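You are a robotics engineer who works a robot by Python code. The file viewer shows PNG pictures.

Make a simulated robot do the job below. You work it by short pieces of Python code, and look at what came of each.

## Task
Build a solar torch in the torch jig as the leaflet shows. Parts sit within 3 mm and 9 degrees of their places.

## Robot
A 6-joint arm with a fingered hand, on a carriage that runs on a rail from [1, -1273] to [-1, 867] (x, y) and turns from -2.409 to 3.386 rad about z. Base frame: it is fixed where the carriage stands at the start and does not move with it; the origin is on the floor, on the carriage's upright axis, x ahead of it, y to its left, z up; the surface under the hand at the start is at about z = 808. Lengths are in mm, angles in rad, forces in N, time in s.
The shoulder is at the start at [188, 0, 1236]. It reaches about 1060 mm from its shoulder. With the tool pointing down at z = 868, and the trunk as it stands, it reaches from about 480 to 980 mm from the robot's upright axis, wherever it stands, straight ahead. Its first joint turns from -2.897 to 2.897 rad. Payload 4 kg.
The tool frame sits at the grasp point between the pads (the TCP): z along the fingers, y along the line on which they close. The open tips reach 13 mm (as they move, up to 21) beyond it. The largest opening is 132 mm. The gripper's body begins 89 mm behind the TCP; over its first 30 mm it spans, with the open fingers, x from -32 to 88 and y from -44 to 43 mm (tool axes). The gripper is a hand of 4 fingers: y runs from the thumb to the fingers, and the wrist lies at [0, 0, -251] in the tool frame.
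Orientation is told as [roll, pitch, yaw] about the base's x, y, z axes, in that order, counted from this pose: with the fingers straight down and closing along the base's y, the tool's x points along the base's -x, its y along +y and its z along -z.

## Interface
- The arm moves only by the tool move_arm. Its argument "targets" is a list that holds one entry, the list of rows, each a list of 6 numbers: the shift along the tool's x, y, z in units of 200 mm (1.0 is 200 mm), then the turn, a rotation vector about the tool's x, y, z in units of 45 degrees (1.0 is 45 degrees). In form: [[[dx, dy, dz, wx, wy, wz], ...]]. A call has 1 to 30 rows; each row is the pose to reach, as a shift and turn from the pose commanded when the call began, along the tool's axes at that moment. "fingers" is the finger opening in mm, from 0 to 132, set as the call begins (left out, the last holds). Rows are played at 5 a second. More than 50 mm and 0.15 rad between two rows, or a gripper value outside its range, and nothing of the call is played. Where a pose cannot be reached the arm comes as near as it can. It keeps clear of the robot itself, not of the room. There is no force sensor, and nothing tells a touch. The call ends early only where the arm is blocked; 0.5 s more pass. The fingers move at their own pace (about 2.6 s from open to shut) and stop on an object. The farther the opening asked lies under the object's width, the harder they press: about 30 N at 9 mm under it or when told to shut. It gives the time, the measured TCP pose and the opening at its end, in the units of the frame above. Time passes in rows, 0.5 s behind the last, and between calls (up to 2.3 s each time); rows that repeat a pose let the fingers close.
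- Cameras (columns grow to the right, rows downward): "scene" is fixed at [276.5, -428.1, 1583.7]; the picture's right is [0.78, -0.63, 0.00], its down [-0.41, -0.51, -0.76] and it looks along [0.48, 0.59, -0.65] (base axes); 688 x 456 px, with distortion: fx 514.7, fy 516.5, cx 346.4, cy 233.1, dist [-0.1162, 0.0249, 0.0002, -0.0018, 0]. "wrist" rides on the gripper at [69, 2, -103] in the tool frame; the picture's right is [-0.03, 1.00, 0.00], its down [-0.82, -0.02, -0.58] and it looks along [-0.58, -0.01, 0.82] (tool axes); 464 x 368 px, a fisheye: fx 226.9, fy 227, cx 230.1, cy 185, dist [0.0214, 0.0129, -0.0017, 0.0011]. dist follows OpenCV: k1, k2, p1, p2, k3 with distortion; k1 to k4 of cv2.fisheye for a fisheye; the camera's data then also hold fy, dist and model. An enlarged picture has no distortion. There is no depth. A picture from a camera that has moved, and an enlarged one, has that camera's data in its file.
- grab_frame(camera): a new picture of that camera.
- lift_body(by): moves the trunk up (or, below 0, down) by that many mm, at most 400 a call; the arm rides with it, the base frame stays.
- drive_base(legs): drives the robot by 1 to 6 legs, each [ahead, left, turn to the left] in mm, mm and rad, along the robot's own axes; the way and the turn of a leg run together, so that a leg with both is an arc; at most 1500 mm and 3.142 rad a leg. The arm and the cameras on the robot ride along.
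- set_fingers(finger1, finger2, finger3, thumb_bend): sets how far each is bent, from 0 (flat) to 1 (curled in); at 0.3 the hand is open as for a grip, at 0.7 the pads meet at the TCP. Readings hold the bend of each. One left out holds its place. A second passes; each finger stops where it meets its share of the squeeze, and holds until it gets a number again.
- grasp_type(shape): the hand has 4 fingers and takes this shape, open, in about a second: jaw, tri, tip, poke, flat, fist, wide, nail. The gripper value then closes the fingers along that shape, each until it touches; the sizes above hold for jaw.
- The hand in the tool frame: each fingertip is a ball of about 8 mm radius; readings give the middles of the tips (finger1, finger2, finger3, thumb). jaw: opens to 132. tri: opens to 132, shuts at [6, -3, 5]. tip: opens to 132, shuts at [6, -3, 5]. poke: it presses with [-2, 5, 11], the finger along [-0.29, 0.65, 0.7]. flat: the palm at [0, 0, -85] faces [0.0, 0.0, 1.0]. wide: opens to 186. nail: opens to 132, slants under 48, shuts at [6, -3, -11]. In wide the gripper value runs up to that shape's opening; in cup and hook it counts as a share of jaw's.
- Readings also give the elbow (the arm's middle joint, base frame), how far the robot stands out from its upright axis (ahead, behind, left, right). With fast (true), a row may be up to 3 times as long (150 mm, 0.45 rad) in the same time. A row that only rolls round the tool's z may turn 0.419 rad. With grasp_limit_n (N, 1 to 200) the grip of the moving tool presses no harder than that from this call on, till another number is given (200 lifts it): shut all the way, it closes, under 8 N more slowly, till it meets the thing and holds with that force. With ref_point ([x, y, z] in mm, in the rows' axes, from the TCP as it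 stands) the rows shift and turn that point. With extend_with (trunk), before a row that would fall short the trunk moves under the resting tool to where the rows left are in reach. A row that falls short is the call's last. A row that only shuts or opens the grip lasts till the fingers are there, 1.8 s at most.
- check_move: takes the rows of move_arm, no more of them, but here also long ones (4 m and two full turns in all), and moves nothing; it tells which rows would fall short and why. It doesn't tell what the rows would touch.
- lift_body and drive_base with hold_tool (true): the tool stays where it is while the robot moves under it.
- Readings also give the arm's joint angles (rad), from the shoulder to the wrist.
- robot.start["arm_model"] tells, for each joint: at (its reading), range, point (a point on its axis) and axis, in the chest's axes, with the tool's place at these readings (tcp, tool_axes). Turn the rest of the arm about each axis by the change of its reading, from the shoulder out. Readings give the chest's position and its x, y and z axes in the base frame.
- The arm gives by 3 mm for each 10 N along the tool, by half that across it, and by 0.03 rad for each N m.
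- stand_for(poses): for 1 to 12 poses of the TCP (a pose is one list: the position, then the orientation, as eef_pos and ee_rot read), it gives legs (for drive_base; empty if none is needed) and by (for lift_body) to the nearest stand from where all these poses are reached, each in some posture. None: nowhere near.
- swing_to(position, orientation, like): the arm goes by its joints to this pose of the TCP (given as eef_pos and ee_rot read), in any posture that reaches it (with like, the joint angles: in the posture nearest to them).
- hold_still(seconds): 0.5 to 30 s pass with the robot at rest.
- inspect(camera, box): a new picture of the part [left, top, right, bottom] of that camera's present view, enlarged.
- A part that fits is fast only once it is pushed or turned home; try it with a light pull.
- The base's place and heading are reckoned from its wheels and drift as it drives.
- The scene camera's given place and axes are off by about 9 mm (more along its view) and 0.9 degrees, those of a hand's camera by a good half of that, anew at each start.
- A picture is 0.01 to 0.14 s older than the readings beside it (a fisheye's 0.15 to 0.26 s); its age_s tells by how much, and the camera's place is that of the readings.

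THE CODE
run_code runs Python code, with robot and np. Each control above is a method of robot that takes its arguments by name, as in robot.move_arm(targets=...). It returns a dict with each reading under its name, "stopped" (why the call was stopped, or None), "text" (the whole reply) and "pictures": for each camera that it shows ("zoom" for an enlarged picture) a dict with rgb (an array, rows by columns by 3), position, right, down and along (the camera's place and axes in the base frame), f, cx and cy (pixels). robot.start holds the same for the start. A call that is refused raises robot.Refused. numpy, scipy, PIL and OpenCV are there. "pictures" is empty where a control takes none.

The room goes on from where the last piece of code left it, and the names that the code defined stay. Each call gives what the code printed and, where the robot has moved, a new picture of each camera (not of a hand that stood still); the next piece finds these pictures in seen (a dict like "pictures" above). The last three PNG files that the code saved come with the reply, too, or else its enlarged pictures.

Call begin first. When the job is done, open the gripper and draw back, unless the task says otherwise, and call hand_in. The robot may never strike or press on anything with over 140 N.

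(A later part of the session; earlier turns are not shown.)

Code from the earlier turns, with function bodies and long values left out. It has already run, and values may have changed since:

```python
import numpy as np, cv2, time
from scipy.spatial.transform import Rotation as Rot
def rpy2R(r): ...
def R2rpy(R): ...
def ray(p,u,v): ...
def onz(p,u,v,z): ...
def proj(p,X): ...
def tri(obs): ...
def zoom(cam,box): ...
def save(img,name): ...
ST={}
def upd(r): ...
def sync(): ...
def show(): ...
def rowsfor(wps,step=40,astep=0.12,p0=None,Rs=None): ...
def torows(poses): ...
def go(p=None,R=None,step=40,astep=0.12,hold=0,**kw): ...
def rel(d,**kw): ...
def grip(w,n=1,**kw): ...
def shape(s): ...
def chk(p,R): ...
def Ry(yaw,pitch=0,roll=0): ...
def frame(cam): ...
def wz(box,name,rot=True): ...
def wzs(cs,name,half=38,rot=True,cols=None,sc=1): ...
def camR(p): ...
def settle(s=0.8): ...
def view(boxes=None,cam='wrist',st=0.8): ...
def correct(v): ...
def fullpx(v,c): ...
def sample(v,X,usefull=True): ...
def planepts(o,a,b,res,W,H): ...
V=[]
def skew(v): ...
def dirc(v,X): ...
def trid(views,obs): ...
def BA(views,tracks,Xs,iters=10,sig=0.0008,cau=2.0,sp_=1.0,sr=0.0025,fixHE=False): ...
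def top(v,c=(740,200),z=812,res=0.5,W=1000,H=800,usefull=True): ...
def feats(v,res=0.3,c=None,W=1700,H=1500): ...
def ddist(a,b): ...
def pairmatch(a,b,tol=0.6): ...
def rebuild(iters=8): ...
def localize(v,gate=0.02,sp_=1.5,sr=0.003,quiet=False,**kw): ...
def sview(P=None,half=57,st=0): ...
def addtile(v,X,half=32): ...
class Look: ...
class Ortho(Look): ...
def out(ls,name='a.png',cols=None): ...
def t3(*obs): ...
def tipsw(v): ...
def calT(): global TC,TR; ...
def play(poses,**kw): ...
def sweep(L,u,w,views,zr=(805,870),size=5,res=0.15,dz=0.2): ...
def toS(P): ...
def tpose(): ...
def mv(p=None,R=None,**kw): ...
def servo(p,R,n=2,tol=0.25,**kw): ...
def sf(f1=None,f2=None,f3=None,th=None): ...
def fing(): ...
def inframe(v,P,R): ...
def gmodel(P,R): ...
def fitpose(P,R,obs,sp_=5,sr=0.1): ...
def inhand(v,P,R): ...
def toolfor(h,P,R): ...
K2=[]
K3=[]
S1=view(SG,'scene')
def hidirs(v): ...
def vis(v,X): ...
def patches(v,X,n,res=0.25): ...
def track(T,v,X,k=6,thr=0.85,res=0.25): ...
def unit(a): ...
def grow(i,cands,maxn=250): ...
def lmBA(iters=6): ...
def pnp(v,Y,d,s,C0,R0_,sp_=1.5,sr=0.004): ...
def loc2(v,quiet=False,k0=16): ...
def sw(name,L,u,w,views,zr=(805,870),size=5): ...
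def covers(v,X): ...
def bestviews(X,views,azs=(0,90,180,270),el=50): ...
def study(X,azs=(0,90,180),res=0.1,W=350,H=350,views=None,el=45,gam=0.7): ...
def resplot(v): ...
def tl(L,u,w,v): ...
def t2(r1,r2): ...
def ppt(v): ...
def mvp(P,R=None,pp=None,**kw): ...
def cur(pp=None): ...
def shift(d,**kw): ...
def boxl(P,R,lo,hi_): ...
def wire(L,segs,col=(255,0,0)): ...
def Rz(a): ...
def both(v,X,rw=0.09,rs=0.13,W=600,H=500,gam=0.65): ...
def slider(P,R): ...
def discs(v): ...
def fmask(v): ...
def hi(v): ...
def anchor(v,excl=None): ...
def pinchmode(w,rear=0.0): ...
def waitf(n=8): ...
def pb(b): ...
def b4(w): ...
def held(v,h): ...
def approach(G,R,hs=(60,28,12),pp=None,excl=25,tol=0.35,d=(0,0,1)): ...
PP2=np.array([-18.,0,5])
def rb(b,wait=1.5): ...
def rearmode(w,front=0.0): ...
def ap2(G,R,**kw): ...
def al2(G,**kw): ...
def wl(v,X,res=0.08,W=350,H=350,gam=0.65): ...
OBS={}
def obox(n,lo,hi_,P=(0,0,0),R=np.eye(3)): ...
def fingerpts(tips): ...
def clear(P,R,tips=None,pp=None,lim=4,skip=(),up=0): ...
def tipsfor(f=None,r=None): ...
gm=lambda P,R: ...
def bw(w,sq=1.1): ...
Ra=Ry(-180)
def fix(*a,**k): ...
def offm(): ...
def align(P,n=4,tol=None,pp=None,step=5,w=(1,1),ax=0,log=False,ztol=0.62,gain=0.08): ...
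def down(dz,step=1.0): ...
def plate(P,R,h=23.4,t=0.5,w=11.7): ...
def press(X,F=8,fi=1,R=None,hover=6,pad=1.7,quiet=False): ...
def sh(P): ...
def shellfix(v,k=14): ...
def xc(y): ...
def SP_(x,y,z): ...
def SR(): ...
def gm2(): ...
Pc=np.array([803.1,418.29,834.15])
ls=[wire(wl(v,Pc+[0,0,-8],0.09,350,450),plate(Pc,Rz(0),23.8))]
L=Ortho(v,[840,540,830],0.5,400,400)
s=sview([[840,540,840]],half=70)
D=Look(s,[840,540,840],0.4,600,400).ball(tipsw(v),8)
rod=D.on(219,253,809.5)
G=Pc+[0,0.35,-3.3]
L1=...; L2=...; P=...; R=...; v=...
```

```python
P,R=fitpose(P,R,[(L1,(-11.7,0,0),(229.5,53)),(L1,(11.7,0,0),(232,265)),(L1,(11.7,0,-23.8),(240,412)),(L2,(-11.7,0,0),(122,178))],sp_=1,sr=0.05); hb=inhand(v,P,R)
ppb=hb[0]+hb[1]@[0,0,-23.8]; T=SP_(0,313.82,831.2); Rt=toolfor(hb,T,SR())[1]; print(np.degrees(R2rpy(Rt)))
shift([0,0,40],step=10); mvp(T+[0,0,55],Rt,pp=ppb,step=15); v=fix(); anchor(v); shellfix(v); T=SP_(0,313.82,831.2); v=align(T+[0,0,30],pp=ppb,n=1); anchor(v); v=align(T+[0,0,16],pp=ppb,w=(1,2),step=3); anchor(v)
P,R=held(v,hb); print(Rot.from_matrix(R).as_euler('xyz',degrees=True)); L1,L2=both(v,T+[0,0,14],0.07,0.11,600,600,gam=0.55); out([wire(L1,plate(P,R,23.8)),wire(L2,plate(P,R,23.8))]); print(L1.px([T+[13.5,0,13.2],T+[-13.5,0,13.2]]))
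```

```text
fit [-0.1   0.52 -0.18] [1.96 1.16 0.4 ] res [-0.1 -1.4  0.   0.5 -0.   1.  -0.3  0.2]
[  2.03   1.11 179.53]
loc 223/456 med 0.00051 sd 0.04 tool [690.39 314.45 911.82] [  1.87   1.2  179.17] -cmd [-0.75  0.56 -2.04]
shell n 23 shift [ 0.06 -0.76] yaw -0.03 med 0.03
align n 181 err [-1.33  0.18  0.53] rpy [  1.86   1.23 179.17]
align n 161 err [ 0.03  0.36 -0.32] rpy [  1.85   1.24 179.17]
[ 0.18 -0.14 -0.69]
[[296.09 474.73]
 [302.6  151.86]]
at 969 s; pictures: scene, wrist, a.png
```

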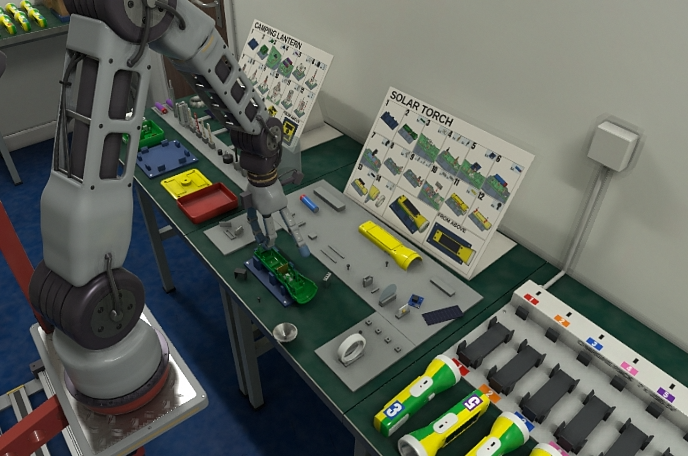

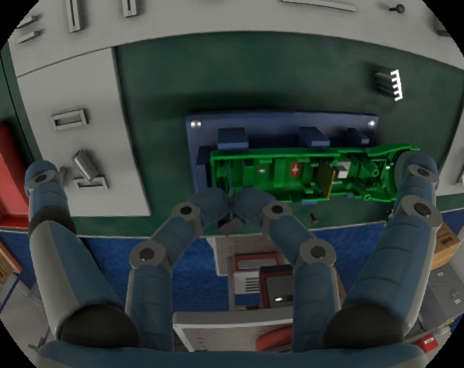

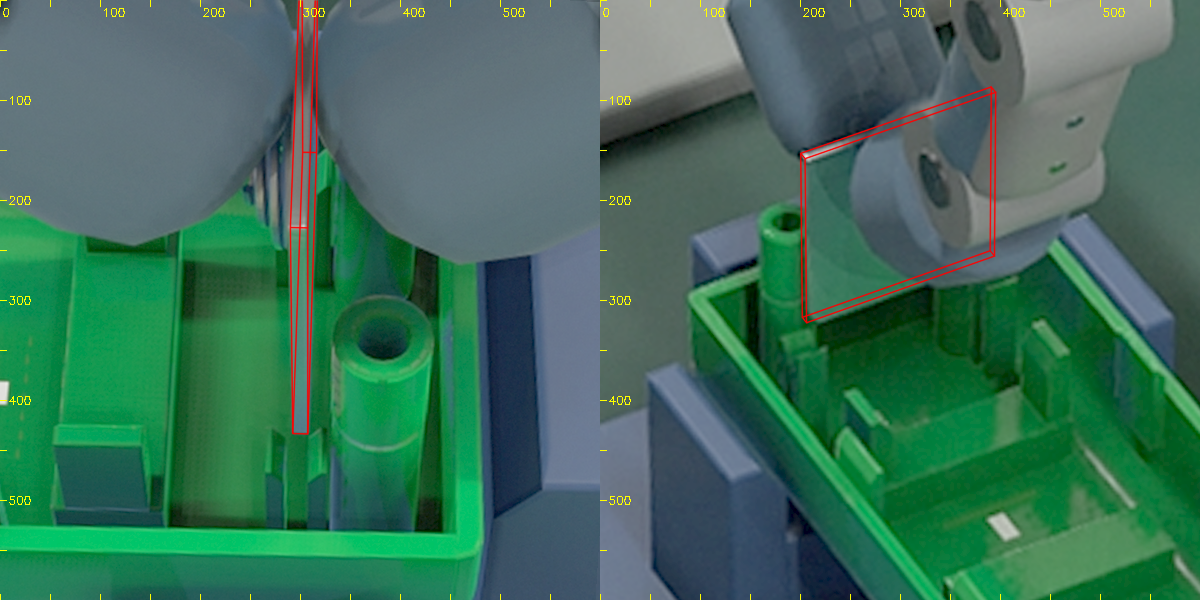

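```python
down(7); v=fix(quiet=True); print(cur(ppb)-T); down(cur(ppb)[2]-T[2]-1.5); v=fix(quiet=True); print(cur(ppb)-T); P,R=held(v,hb); ls=[wire(wl(v,T+[0,0,14],0.08,350,450,0.55),plate(P,R,23.8))]
rb(0.69,2.5); shift([0,0,18],step=2); shift([0,0,25],step=8); mv([625,290,890],Ra); v=fix(); shellfix(v); Pc=SP_(0,313.82,855.0)
L1,L2=both(v,SP_(0,310,845),0.09,0.11,500,450,gam=0.55); out(ls+[wire(l,plate(Pc,SR(),23.8)).dots(gm2()) for l in (L1,L2)])
```

```text
[ 0.56 -0.37  8.96]
[0.28 0.11 1.75]
tips [[18.4, 103.8, -12.5], [-17.8, 10.6, 4.8], [-18.3, -9.0, 6.6], [17.6, -105.1, -13.6]] bend [0.0, 0.69, 0.69, 0.18] open 193.0
loc 152/302 med 0.00054 sd 0.04 tool [626.22 289.65 890.18] [ -0.06  -0.05 179.95] -cmd [-0.68 -0.06 -1.22]
shell n 54 shift [ 0.13 -0.76] yaw -0.39 med 0.09
at 985 s; pictures: scene, wrist, a.png
```

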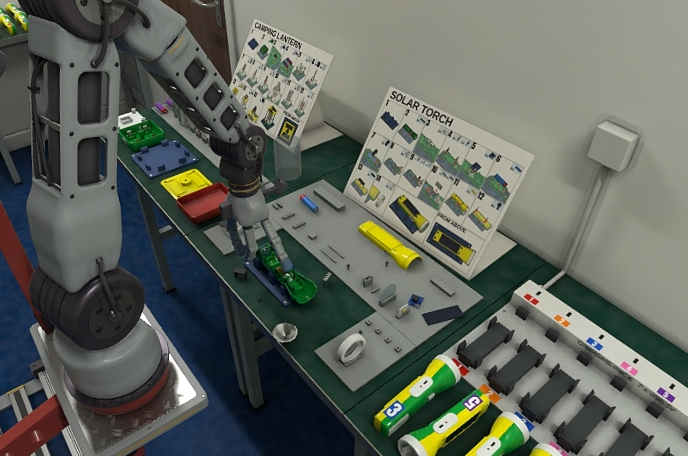

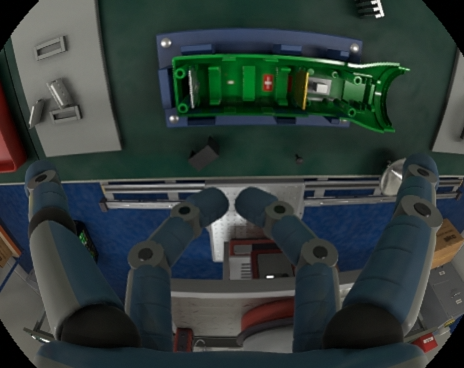

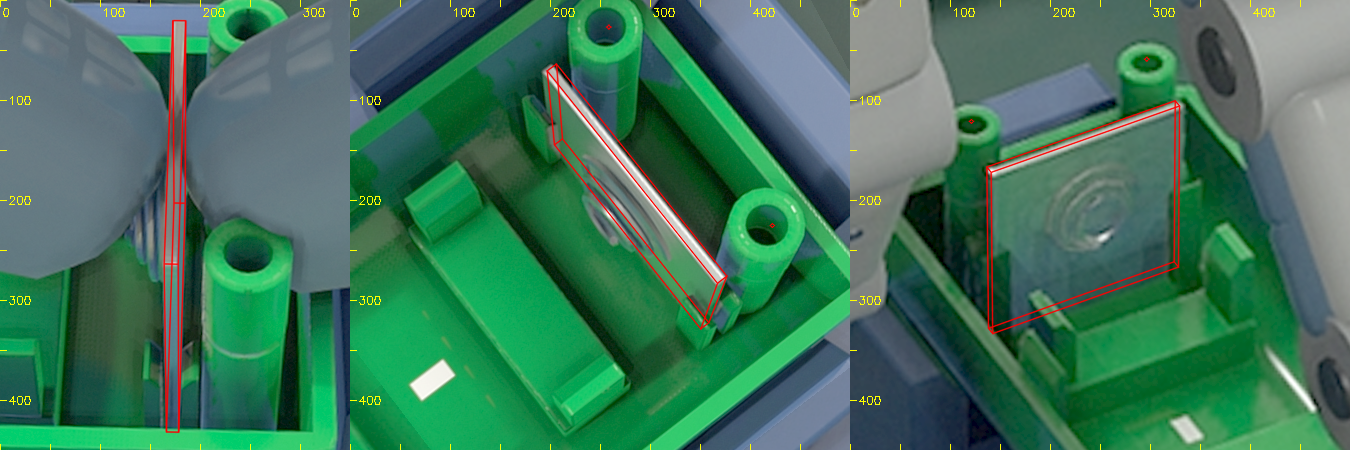

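```python
OBS.pop('spring'); obox('sh_spring',(658,309.5,831),(682,313.6,855))
rb(0.635); mv([740,150,905],Ry(-120)); X0=np.array([849,26,812.]); Rb=Ry(-65.8)
mvp(X0+[0,0,75]-80*Rb[:,0],Rb,pp=PP2); va=fix(); addtile(va,X0,34); anchor(va,(X0,30)); mvp(X0+[0,0,75],Rb,pp=PP2); vb=fix(); addtile(vb,X0,34); anchor(vb,(X0,30))
e1=Rz(24.2)[:,0]; e2=Rz(24.2)[:,1]
A=Ortho(va,X0,0.075,650,550,a=e1,b=-e2,gam=0.55); B=Ortho(vb,X0,0.075,650,550,a=e1,b=-e2,gam=0.55); out([Look.ticks(A),Look.ticks(B)])
```

```text
tips [[18.4, 103.8, -12.5], [-17.5, 19.6, 4.9], [-17.8, -18.8, 6.0], [17.7, -104.8, -13.1]] bend [0.0, 0.63, 0.63, 0.15] open 192.3
loc 101/192 med 0.00034 sd 0.06 tool [871.3  -27.02 891.2 ] [ -0.    -0.19 -65.73] -cmd [-3.8   3.47 -2.01]
loc 154/331 med 0.00047 sd 0.03 tool [842.55  41.11 891.73] [ -0.06  -0.11 -65.78] -cmd [-2.87  2.16 -2.28]
at 994 s; pictures: scene, wrist, a.png
```

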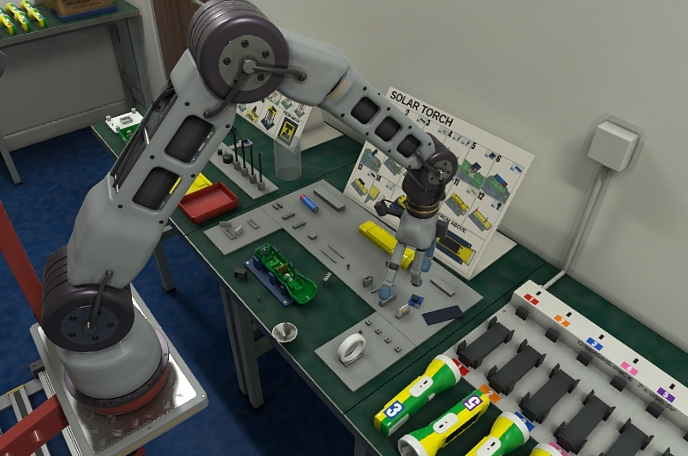

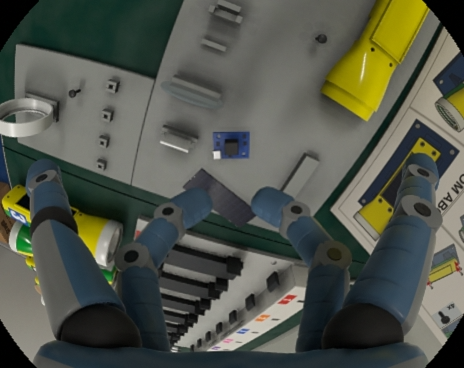

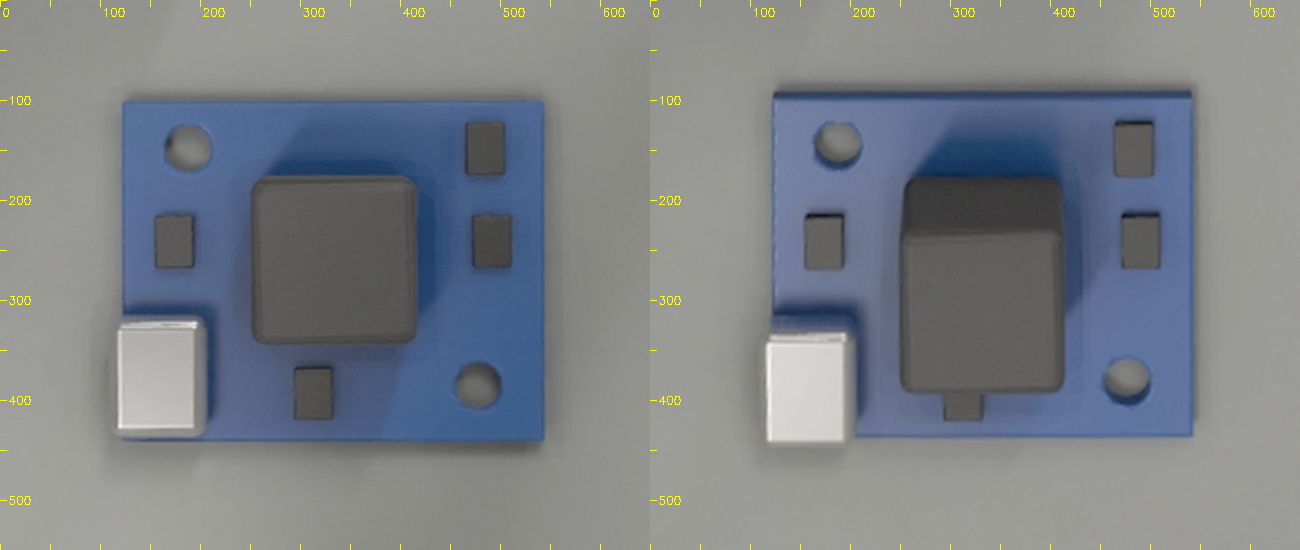

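```python
H1,H2=t3((A,188,148),(B,188,145))[0],t3((A,478,385),(B,477,381))[0]; print(H1,H2,t3((A,334,344),(B,333,393)),t3((A,543,440),(B,542,436)),t3((A,119,429),(B,117,441)))
mv([735,105,900],Ry(0)); 
for shp,ppz in (('nail',-11),('jaw',5)):
    shape(shp); grip(12,10); waitf(); fing(); q=np.array([0,0,ppz]); Q=np.array([735,112,803.4]); clear(Q+[0,0,5],Ry(0),pp=q,skip=('table',))
    v=approach(Q,Ry(0),hs=(45,25,14),pp=q); o=[]; c0=cur(q); cp0=ST['cp'].copy()
    for h in (10,8,7,6,5,4,3,2):
        go(cp0+[0,0,Q[2]+h-c0[2]],step=2); v=fix(quiet=True); e=cur(q)[2]-Q[2]; o.append((h,round(float(e),2)))
        if e-h>2.2: break
    print(shp,o); fing()
    if shp=='nail': ls=both(v,Q+[0,0,8],0.12,0.12,600,400); out([l.ball(tipsw(v),8) for l in ls])
    go(cp0,step=3); shift([0,0,50],step=10)
```

```text
[835.75  30.43 811.44] [862.94  23.09 811.27] (array([851.39,  22.3 , 820.64]), array([0.01, 0.01])) (array([869.1 ,  21.32, 811.27]), array([0.04, 0.04])) (array([839.68,   9.43, 814.19]), array([0.06, 0.06]))
tips [[17.7, 13.8, -11.5], [-17.8, 14.4, -11.4], [-18.0, -13.7, -10.7], [18.4, -14.3, -10.5]] bend [0.72, 0.72, 0.72, 0.57] open 11.3
clear: ok
align n 38 err [ 0.59 -0.5  -0.42] rpy [-0.1  -0.09  0.27]
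align n 50 err [-0.05 -0.02  0.01] rpy [0.04 0.   0.3 ]
nail [(10, 10.22), (8, 7.44), (7, 6.66), (6, 5.41), (5, 5.01), (4, 4.52), (3, 4.46), (2, 4.45)]
tips [[17.7, 13.8, -11.5], [-17.8, 14.4, -11.4], [-18.0, -13.7, -10.7], [17.4, -13.4, -11.0]] bend [0.72, 0.72, 0.72, 0.57] open 12.2
tips [[17.7, 14.2, 5.3], [-18.0, 13.8, 5.6], [-18.2, -14.1, 4.5], [18.7, -13.9, 4.3]] bend [0.66, 0.67, 0.66, 0.66] open 12.3
clear: ok
align n 90 err [-1.21  0.33 -0.26] rpy [ 1.27  0.96 -0.25]
align n 79 err [-0.31 -0.24 -1.03] rpy [ 1.21  0.91 -0.28]
jaw [(10, 10.61), (8, 8.62), (7, 7.62), (6, 7.16), (5, 7.17), (4, 6.88)]
tips [[17.7, 14.2, 5.3], [-18.0, 13.8, 5.6], [-18.2, -14.1, 4.5], [18.7, -13.9, 4.3]] bend [0.66, 0.67, 0.67, 0.66] open 12.4
at 1045 s; pictures: scene, wrist, a.png
```

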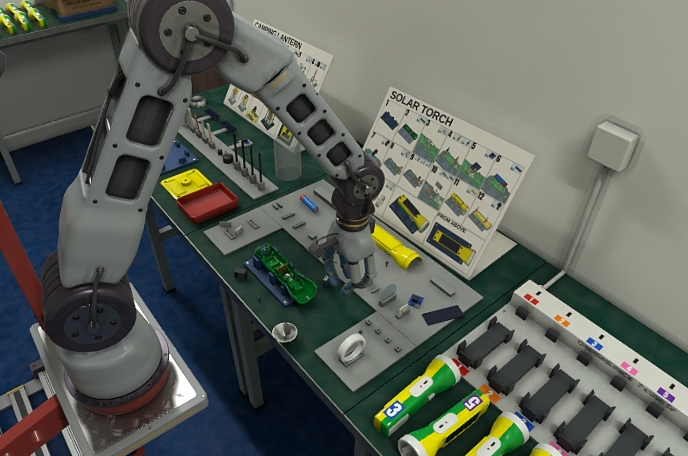

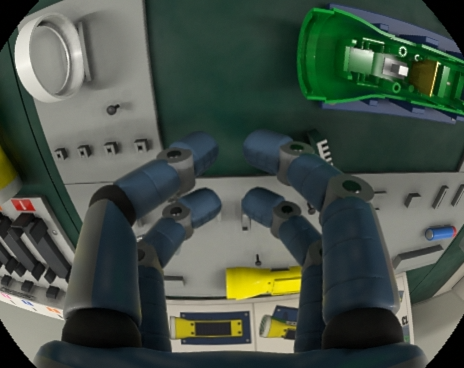

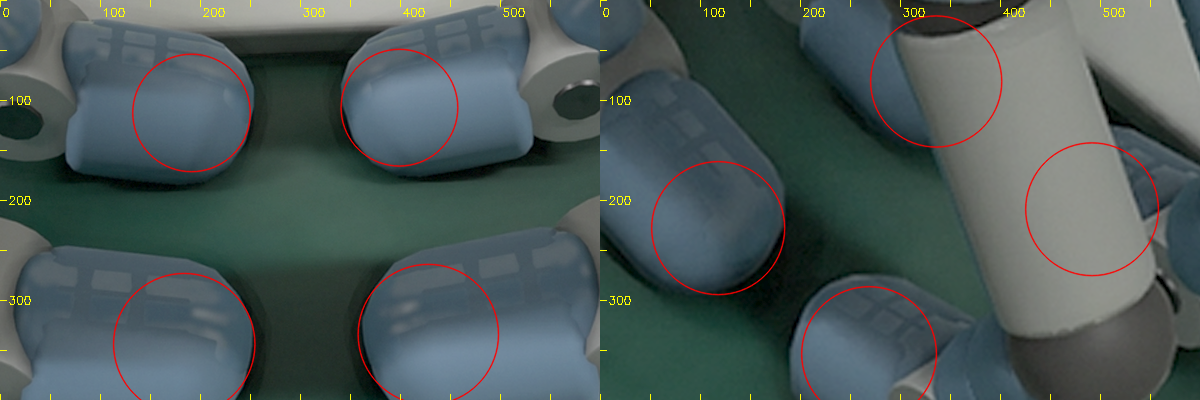

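```python
ALLV=K2+K3+V+[S1,va,vb]
LD=study([803,20,822],azs=(180,90,270),res=0.11,views=ALLV); LN=study([803,64,832],azs=(180,90,270),res=0.18,views=ALLV,gam=0.9); out(LD+LN,cols=4)
```

```text
cams [(-16, 34, 175), (-144, 34, 179), (-5, 154, 175), (35, -16, 175)]
cams [(-16, -10, 165), (-144, -10, 169), (-5, 110, 165), (35, -60, 165)]
at 1045 s; pictures: a.png
```

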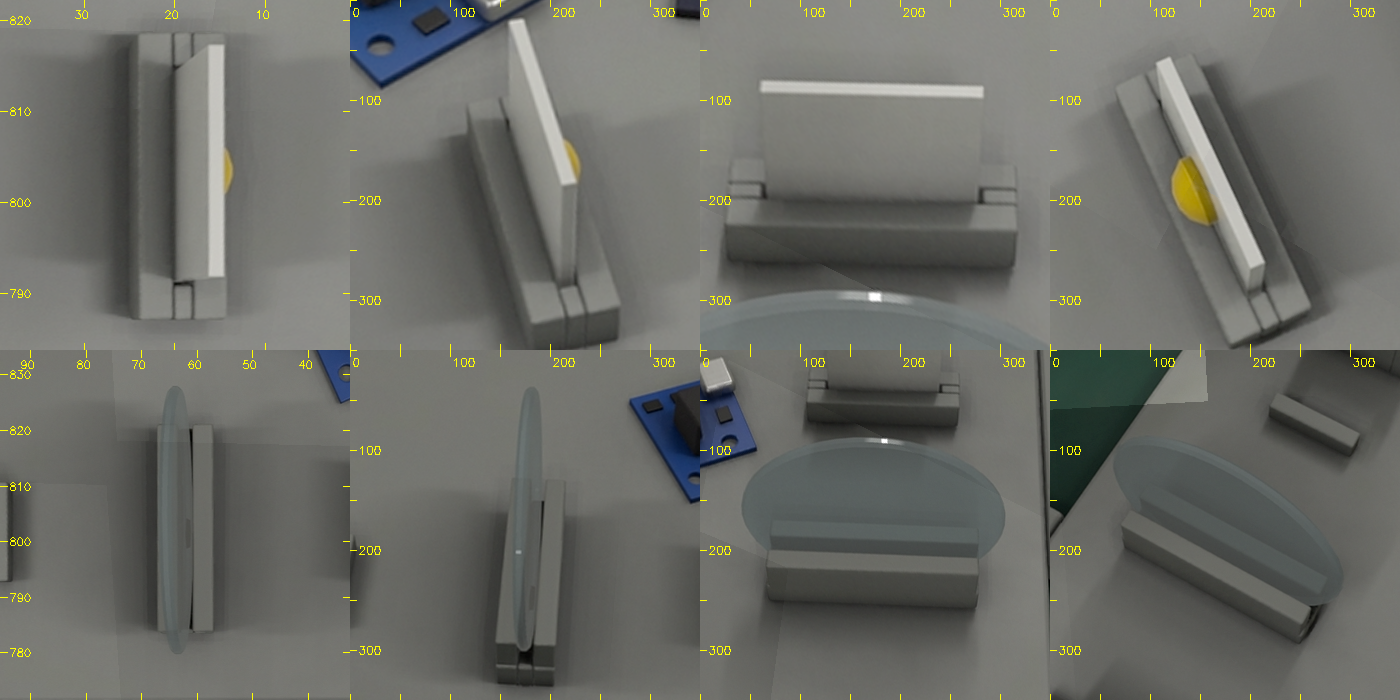

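```python
OBS.pop('led'); OBS.pop('lens'); obox('led',(791.5,17,809),(815.3,20,833.8)); obox('hold_led',(787,14,809),(819,24,816.8)); obox('lens',(779.5,62,809),(828,66,858)); obox('hold_lens',(783,56,809),(822,68,820))
Pd=(H1+H2)/2; Pd[2]=811.35; Rd=Rz(24.2)
def board(P,R): return boxl(P,R,(-15.8,-12.75,-1.8),(15.8,12.75,0))+boxl(P,R,(-5.95,-5.35,0),(5.95,6.55,9.25))+boxl(P,R,(-16.1,-12.6,0),(-9.5,-3.8,2.9))
G=Pd+Rd@[0,0.6,6.45]; Rb=Ry(-155.8); clear(G,Rb,tipsfor(None,17),PP2,skip=('board',))
mv([780,100,905],Ry(-100)); rearmode(17); v=ap2(G,Rb,hs=(70,35,13),excl=30); ls=[wire(wl(v,Pd+[0,0,5],0.1,450,400,0.55),board(Pd,Rd))]; v=al2(G,step=3); ls.append(wire(wl(v,Pd+[0,0,5],0.1,450,400,0.55),board(Pd,Rd))); out(ls)
```

```text
clear: ['tray-f2tip 0.3', 'lens-f3mid -6.1']
tips [[18.7, 103.8, -13.7], [-17.7, 17.2, 5.5], [-17.6, -16.5, 6.4], [17.9, -104.5, -14.1]] bend [0.0, 0.65, 0.65, 0.14] open 193.2
align n 112 err [-0.4  -0.36  0.58] rpy [  -0.38   -0.23 -155.63]
align n 67 err [ 0.22  0.37 -0.49] rpy [  -0.38   -0.26 -155.61]
align n 34 err [ 0.12  0.01 -0.41] rpy [  -0.42   -0.23 -155.61]
at 1071 s; pictures: scene, wrist, a.png
```

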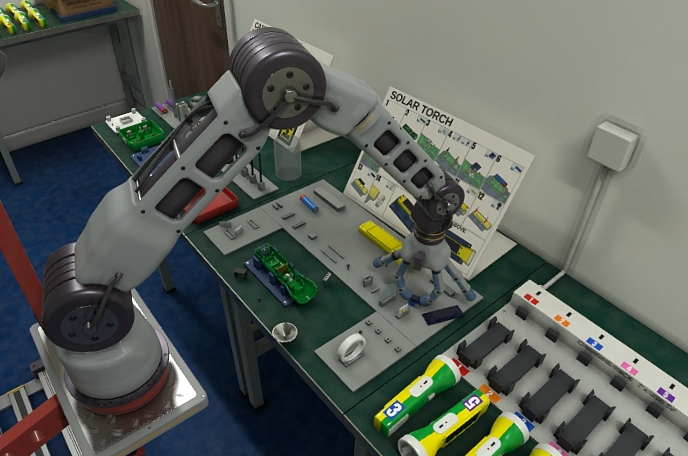

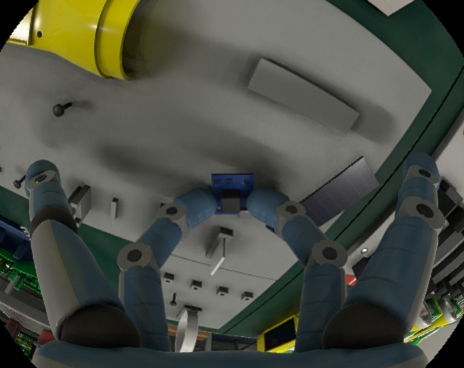

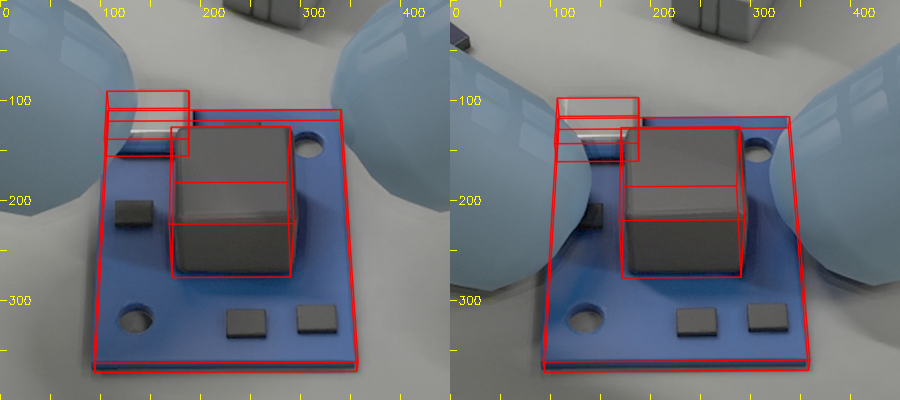

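```python
rb(bw(14.5),2); rb(bw(12.2),2); rb(bw(12.2,1.8),1.5); v=fix(); hd=inhand(v,Pd,Rd); ls=[wire(wl(v,Pd+[0,0,5],0.1,450,400,0.55),board(Pd,Rd))]
shift([0,0,4],step=1); rb(bw(12.2,1.8),1.5); shift([0,0,8],step=2); v=fix(); P,R=held(v,hd); L1,L2=both(v,P+[0,0,5],0.1,0.25,450,400,gam=0.6); out(ls+[wire(L1,board(P,R)),wire(L2,board(P,R))])
```

```text
tips [[18.7, 103.8, -13.7], [-17.4, 14.8, 6.2], [-18.1, -15.1, 6.0], [17.9, -104.5, -14.1]] bend [0.0, 0.66, 0.66, 0.15] open 193.1
tips [[18.7, 103.8, -13.7], [-17.4, 14.8, 6.2], [-18.1, -15.1, 6.0], [17.9, -104.5, -14.1]] bend [0.0, 0.66, 0.66, 0.15] open 193.1
tips [[18.7, 103.8, -13.7], [-17.4, 14.8, 6.2], [-18.1, -15.1, 6.0], [17.9, -104.5, -14.1]] bend [0.0, 0.66, 0.66, 0.15] open 193.1
loc 34/203 med 0.00049 sd 0.04 tool [865.65  34.67 822.3 ] [  -0.47   -0.22 -155.65] -cmd [-3.73  2.81 -1.25]
tips [[18.7, 103.8, -13.7], [-17.4, 14.8, 6.2], [-18.1, -15.1, 6.0], [17.9, -104.5, -14.1]] bend [0.0, 0.66, 0.66, 0.15] open 193.1
loc 72/251 med 0.00035 sd 0.03 tool [865.63  34.67 834.34] [  -0.39   -0.26 -155.62] -cmd [-3.75  2.81 -1.21]
at 1086 s; pictures: scene, wrist, a.png
```

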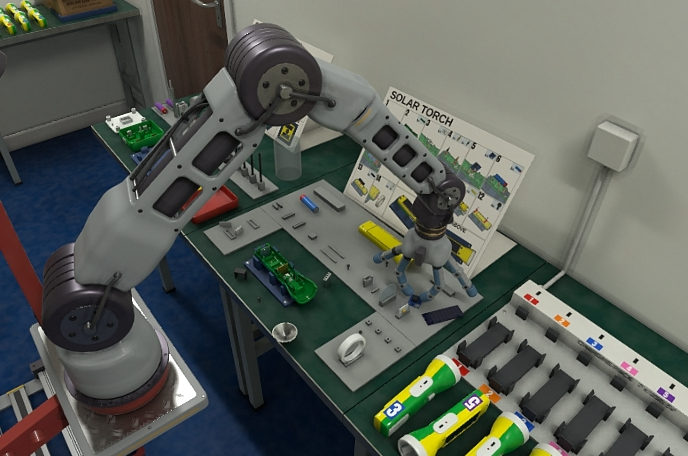

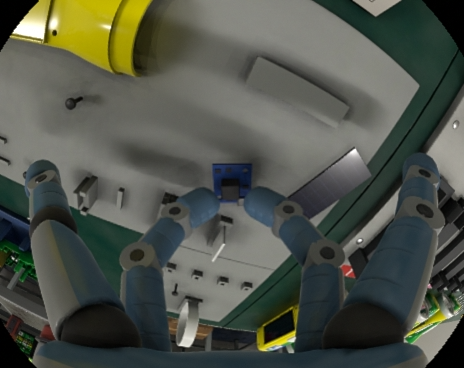

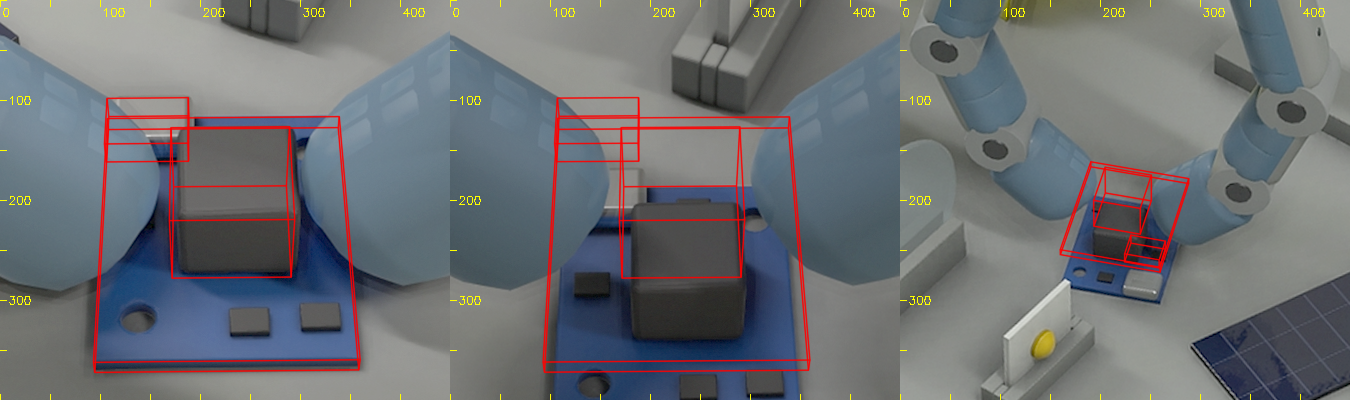

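```python
libP=r'''
_clear=clear
def clear(P,R,tips=None,pp=None,lim=4,skip=(),need=None):
    p=np.array(P,float)-R@(np.zeros(3) if pp is None else pp); F=fingerpts(tips or ST['r']['fingertips']); X=p+np.array([f[1] for f in F])@R.T; r=np.array([f[2] for f in F]); o=[]; m=99
    for n,(Q,A,lo,hi_) in OBS.items():
        if any(n.startswith(k) for k in skip): continue
        q=(X-Q)@A; d=np.linalg.norm(np.maximum(np.maximum(lo-q,q-hi_),0),axis=1)-r; k=d.argmin(); m=min(m,d[k])
        if d[k]<lim: o.append('%s-%s %.1f'%(n,F[k][0],d[k]))
    print('clear:',o or 'ok')
    if need is not None and m<need: raise RuntimeError('too close')
'''
exec(libP); open('lib.py','a').write(libP)
OBS.pop('lens')
for k,(a,b) in enumerate(((24,6),(22,11),(19,16),(14,21),(7,24))): obox('lens%d'%k,(803.7-a,62.5,833.5-b),(803.7+a,65,833.5+b))
Pd=Pd+Rd@[0,0.5,0]; G=Pd+Rd@[0,0.85,7.5]; rb(bw(17),2); v=al2(G,step=3,ztol=0.5); ls=[]
for w_,sq in ((14.5,1.1),(12.2,1.1),(12.2,2.0)): rb(bw(w_,sq),2)
v=fix(); hd=inhand(v,Pd,Rd); ls=[wire(wl(v,Pd+[0,0,5],0.1,450,400,0.55),board(Pd,Rd))]
shift([0,0,2],step=1); rb(bw(12.2,2.3),1.5); shift([0,0,8],step=2); v=fix(); P,R=held(v,hd); L1,L2=both(v,P+[0,0,5],0.1,0.12,450,400,gam=0.6); out(ls+[wire(L1,board(P,R)),wire(L2,board(P,R))])
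```

```text
tips [[18.7, 103.8, -13.7], [-18.0, 15.5, 5.7], [-17.8, -16.0, 6.6], [17.9, -104.5, -14.1]] bend [0.0, 0.65, 0.65, 0.15] open 193.1
align n 38 err [ 0.07 -0.7  -0.07] rpy [  -0.49   -0.2  -155.67]
tips [[18.7, 103.8, -13.7], [-17.8, 15.5, 6.1], [-17.0, -15.4, 6.0], [17.9, -104.5, -14.1]] bend [0.0, 0.66, 0.66, 0.15] open 193.1
tips [[18.7, 103.8, -13.7], [-17.8, 15.5, 6.1], [-17.0, -15.4, 6.0], [17.9, -104.5, -14.1]] bend [0.0, 0.66, 0.66, 0.15] open 193.1
tips [[18.7, 103.8, -13.7], [-17.3, 14.8, 5.4], [-17.9, -13.6, 5.2], [17.9, -104.5, -14.1]] bend [0.0, 0.66, 0.66, 0.16] open 193.1
loc 38/208 med 0.00039 sd 0.04 tool [865.3   34.8  823.76] [  -0.42   -0.26 -155.61] -cmd [-3.27  2.53 -0.9 ]
tips [[18.7, 103.8, -13.7], [-17.3, 14.8, 5.4], [-17.9, -13.6, 5.2], [17.9, -104.5, -14.1]] bend [0.0, 0.66, 0.66, 0.16] open 193.1
loc 64/242 med 0.00022 sd 0.03 tool [865.26  34.76 833.11] [  -0.39   -0.26 -155.62] -cmd [-3.31  2.5  -1.55]
at 1105 s; pictures: scene, wrist, a.png
```

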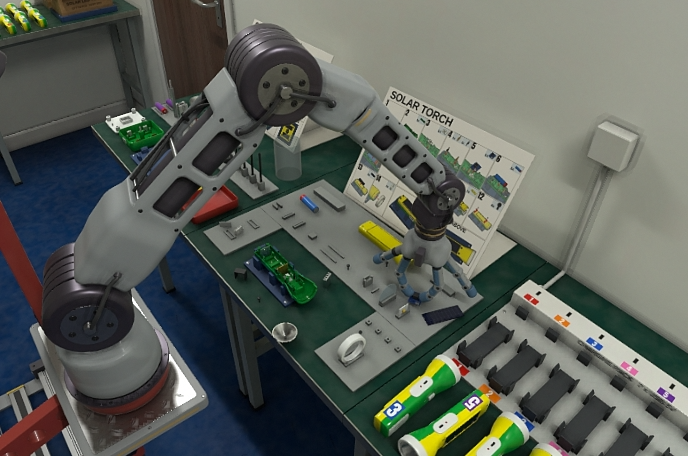

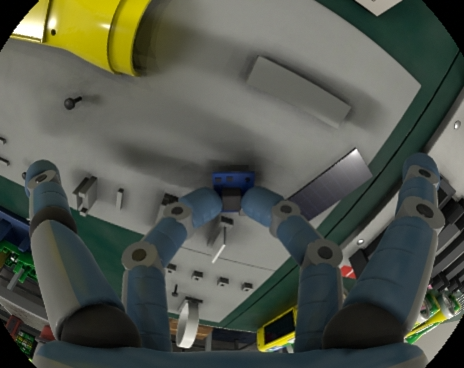

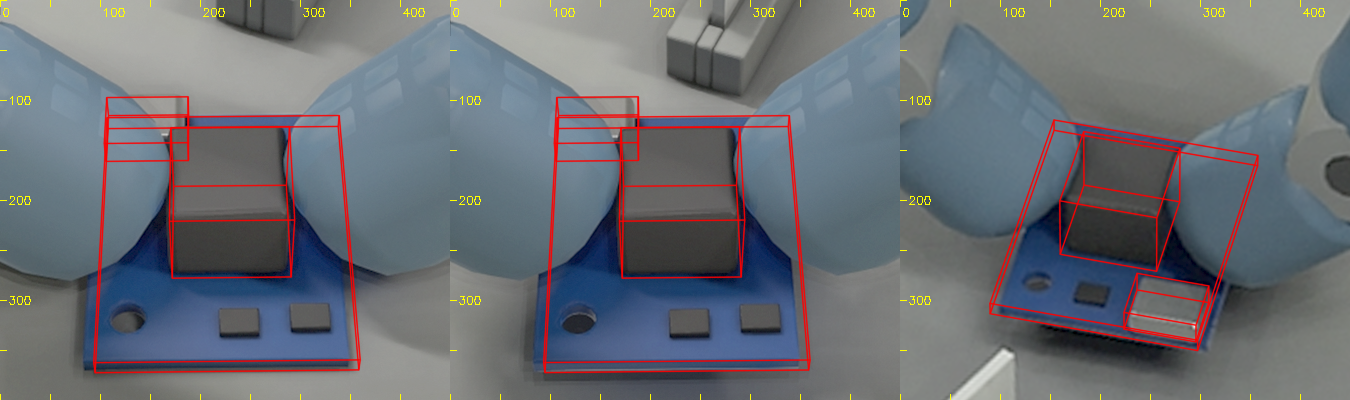

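```python
Pn=np.array([847,270,811.35]); ppd=hd[0]; clear(Pn+[0,0,7.5],Ra,tipsfor(None,17),PP2,need=0)
shift([0,0,70],step=8); mvp(Pn+[0,0,70],Ra,pp=ppd,step=15,astep=0.06); v=approach(Pn,Ra,hs=(50,25,6),pp=ppd); down(cur(ppd)[2]-Pn[2]+0.2); v=fix(); rb(0.645,2.5); shift([0,0,12],step=3); shift([0,0,55],step=10)
Rc_=Ry(-90); mvp(Pn+[0,-80,75],Rc_,pp=PP2); va=fix(); addtile(va,Pn,34); A=Ortho(va,Pn,0.075,650,550,a=(1,0,0),b=(0,-1,0),gam=0.55); out([Look.ticks(wire(A,board(Pn,Rz(0))))])
```

```text
clear: ['tray-f2tip 1.4']
align n 23 err [-0.28 -0.57 -0.95] rpy [  0.16   0.28 179.89]
align n 23 err [ 0.04 -0.5   0.53] rpy [  0.13   0.32 179.88]
loc 33/78 med 0.00038 sd 0.03 tool [864.95 269.78 824.72] [  0.12   0.31 179.87] -cmd [-3.26  0.67 -1.06]
tips [[18.7, 103.8, -13.7], [-17.4, 18.1, 5.0], [-17.9, -17.9, 5.7], [17.9, -104.5, -14.1]] bend [0.0, 0.64, 0.64, 0.15] open 193.2
loc 99/500 med 0.00061 sd 0.04 tool [847.28 208.38 891.17] [ -0.2    0.17 -90.03] -cmd [-2.98  1.05 -1.24]
at 1129 s; pictures: scene, wrist, a.png
```

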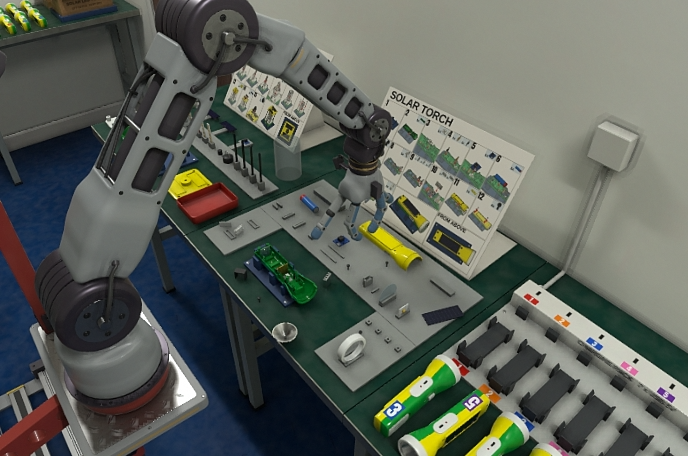

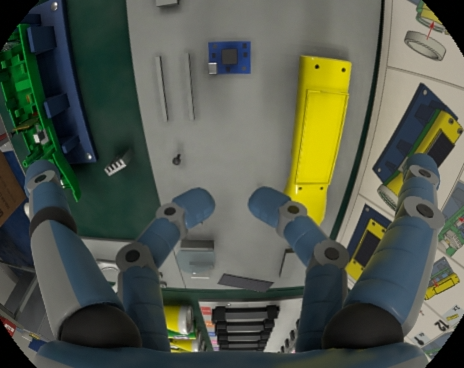

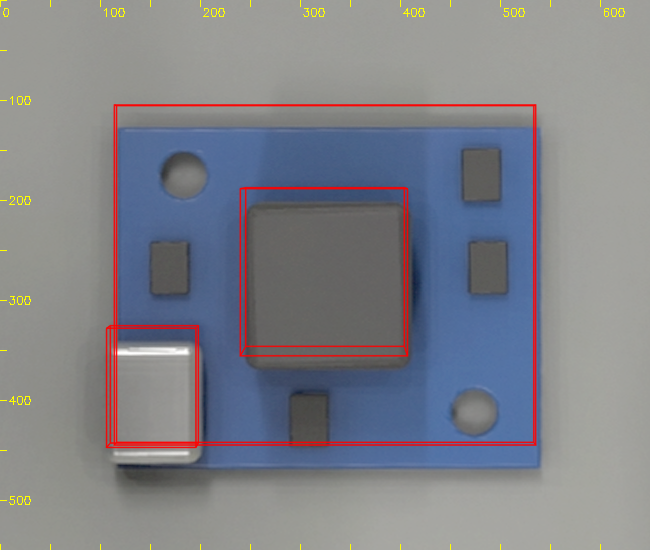

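```python
Pd=A.on(329,293.5,811.35); Rd=Rz(0); print(Pd)
def board(P,R): return boxl(P,R,(-15.8,-13.05,-1.8),(15.8,12.45,0))+boxl(P,R,(-6,-5.3,0),(6,6.7,9.25))+boxl(P,R,(-16.1,-12.9,0),(-9.5,-4,2.9))
G=Pd+[0,2.8,7.5]; clear(G,Rc_,tipsfor(None,18),PP2,need=0)
v=ap2(G,Rc_,hs=(60,30,13),excl=30); v=al2(G,step=3,ztol=0.5); ls=[wire(wl(v,Pd+[0,0,5],0.1,450,400,0.55),board(Pd,Rd))]
rb(0.657,2); rb(0.671,2); v=fix(); hd=inhand(v,Pd,Rd); ls+=[wire(wl(v,Pd+[0,0,5],0.1,450,400,0.55),board(Pd,Rd))]
shift([0,0,2],step=1); shift([0,0,12],step=2); v=fix(); P,R=held(v,hd); L1,L2=both(v,P+[0,0,5],0.08,0.1,600,500,gam=0.55); out(ls,'a.png'); out([wire(L1,board(P,R)),wire(L2,board(P,R))],'b.png')
```

```text
[847.34 268.57 811.35]
clear: ['tray-f2tip 1.4']
align n 31 err [-0.    0.26  0.14] rpy [  0.09  -0.2  -90.07]
align n 45 err [ 0.3  -0.16  0.37] rpy [  0.12  -0.21 -90.06]
align n 27 err [-0.06 -0.18 -0.46] rpy [  0.22  -0.22 -90.07]
tips [[18.7, 103.8, -13.7], [-18.5, 15.4, 4.8], [-17.6, -15.9, 5.0], [17.9, -104.5, -14.1]] bend [0.0, 0.65, 0.65, 0.15] open 193.1
tips [[18.7, 103.8, -13.7], [-17.8, 12.4, 4.7], [-17.6, -13.7, 5.1], [17.9, -104.5, -14.1]] bend [0.0, 0.68, 0.66, 0.16] open 193.1
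loc 27/112 med 0.00062 sd 0.05 tool [847.31 289.23 823.3 ] [  0.21  -0.25 -90.07] -cmd [-3.11 -0.01 -1.02]
loc 52/169 med 0.00048 sd 0.03 tool [847.25 289.26 837.1 ] [  0.13  -0.2  -90.06] -cmd [-3.17  0.02 -1.21]
at 1150 s; pictures: scene, wrist, a.png, b.png
```

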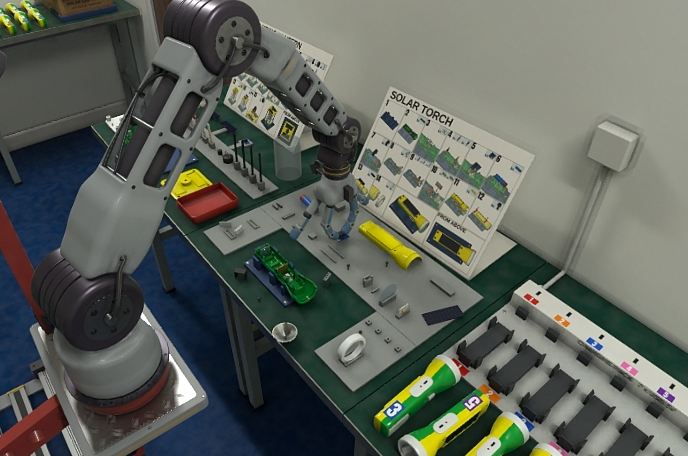

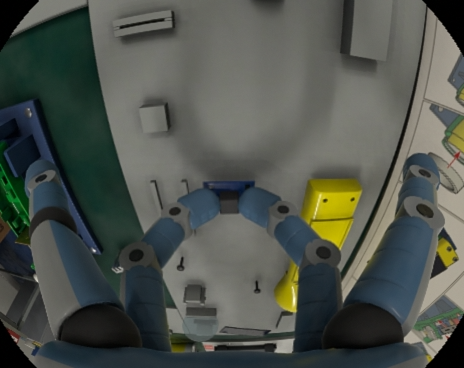

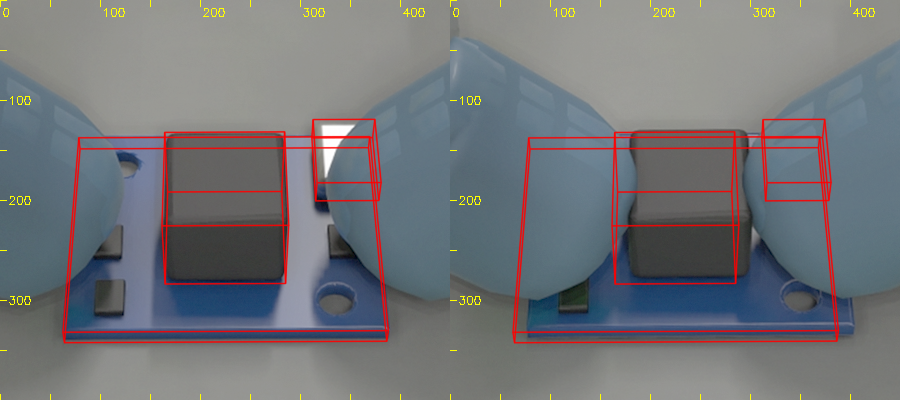

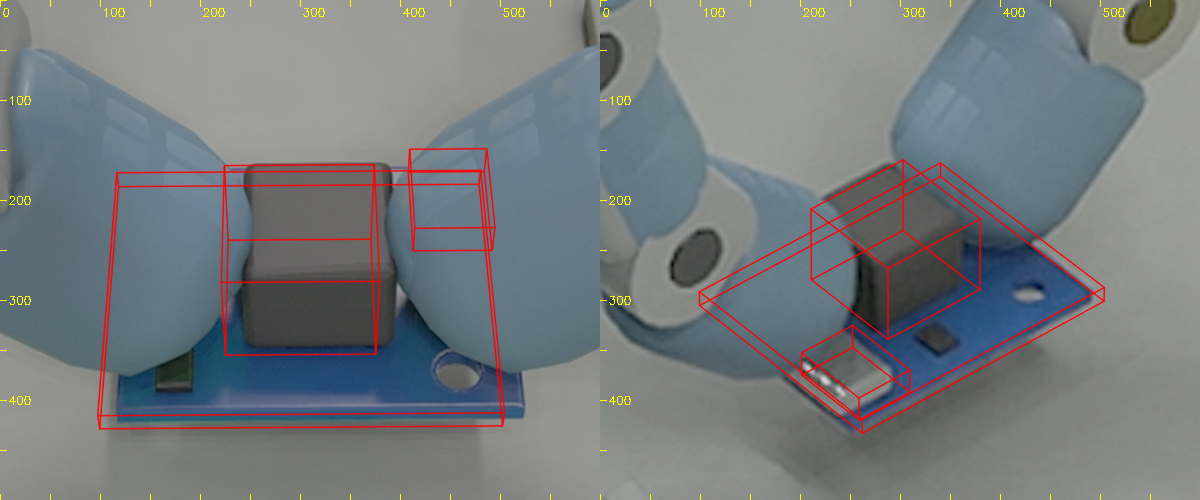

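```python
P,R=fitpose(P,R,[(L1,(15.8,12.45,0),(116,407)),(L1,(-15.8,12.45,0),(524,403)),(L1,(-10.9,8.9,0),(458,369)),(L2,(10.9,-8.9,0),(429,292)),(L2,(15.8,-13.05,0),(493,291)),(L1,(0,-5.3,9.25),(318,162))],sp_=2,sr=0.04); hd=inhand(v,P,R); ppd=hd[0]
T=SP_(0,228.12,843.8); Rt=toolfor(hd,T,SR())[1]; print(np.degrees(R2rpy(Rt)))
shift([0,0,60],step=8); mvp(T+[0,0,50],Rt,pp=ppd,step=12); v=fix(); anchor(v); shellfix(v); T=SP_(0,228.12,843.8)
v=align(T+[0,0,25],pp=ppd,n=2); anchor(v); v=align(T+[0,0,7],pp=ppd,step=3); anchor(v)
P,R=held(v,hd); print(Rot.from_matrix(R).as_euler('xyz',degrees=True)); L1,L2=both(v,T+[0,0,6],0.09,0.11,650,500,gam=0.55)
pins=[SP_(10.85,219.1,846.5),SP_(-10.9,237.15,846.5)]; out([wire(l,board(P,R)).dots(pins,(255,255,0)) for l in (L1,L2)])
```

```text
fit [-1.33  0.03  0.18] [ 4.19 -1.58  1.19] res [ 0.2  0.1  1.1  1.  -0.1  0.4  0.3 -0.8  0.3  0.9 -1.  -1.3]
[ -1.33  -4.45 -91.92]
loc 160/360 med 0.00048 sd 0.03 tool [673.22 248.87 904.09] [ -1.71  -4.12 -91.85] -cmd [-1.37  0.15 -1.1 ]
shell n 26 shift [ 0.1  -0.77] yaw -0.35 med 0.03
align n 156 err [0.42 0.26 0.29] rpy [ -1.37  -4.4  -91.88]
align n 100 err [-0.37  0.2   0.38] rpy [ -1.36  -4.42 -91.88]
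[ 0.04  0.03 -0.68]
at 1162 s; pictures: scene, wrist, a.png
```

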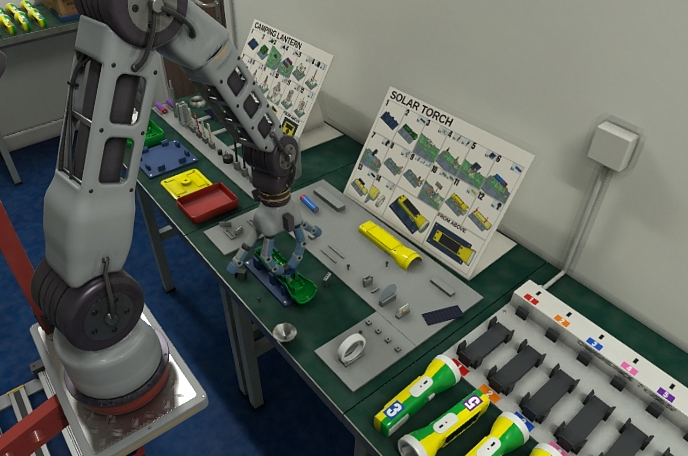

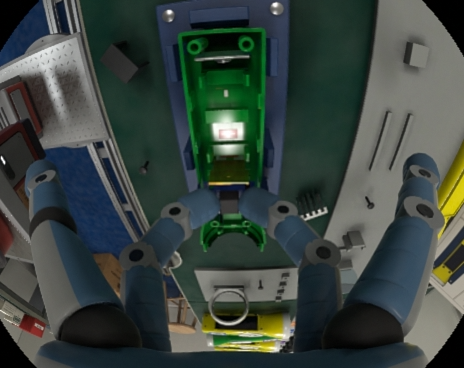

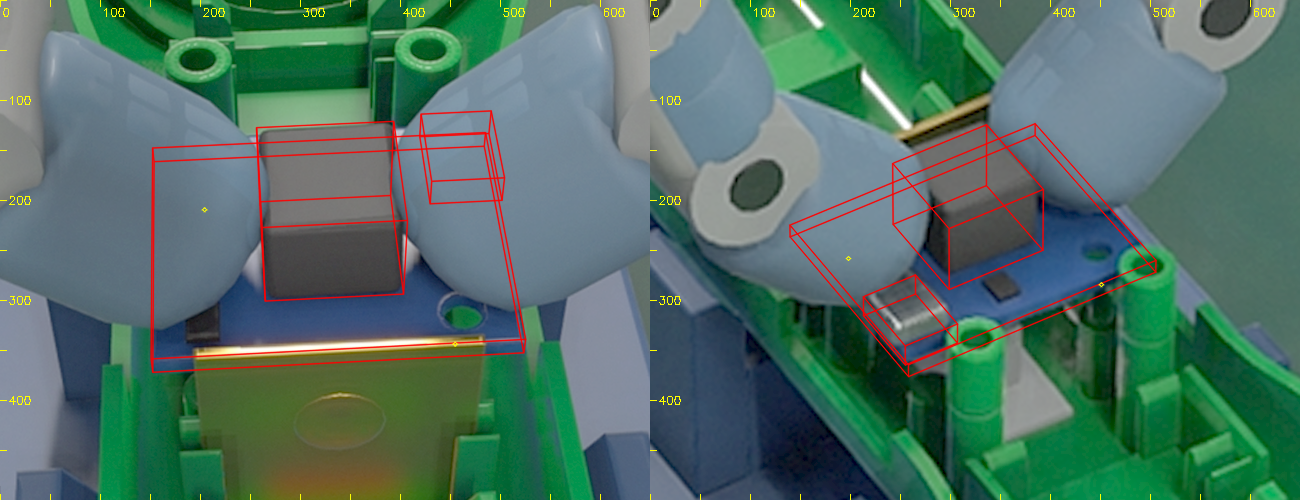

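```python
down(4); v=fix(quiet=True); print(cur(ppd)-T); down(cur(ppd)[2]-T[2]-0.2); v=fix(quiet=True); print(cur(ppd)-T); P,R=held(v,hd)
L1,L2=both(v,T+[0,0,4],0.09,0.11,650,500,gam=0.55); out([wire(l,board(P,R)).dots(pins,(255,255,0)) for l in (L1,L2)])
```

```text
[-0.36  0.19  3.27]
[-0.22  0.22  0.44]
at 1166 s; pictures: scene, wrist, a.png
```

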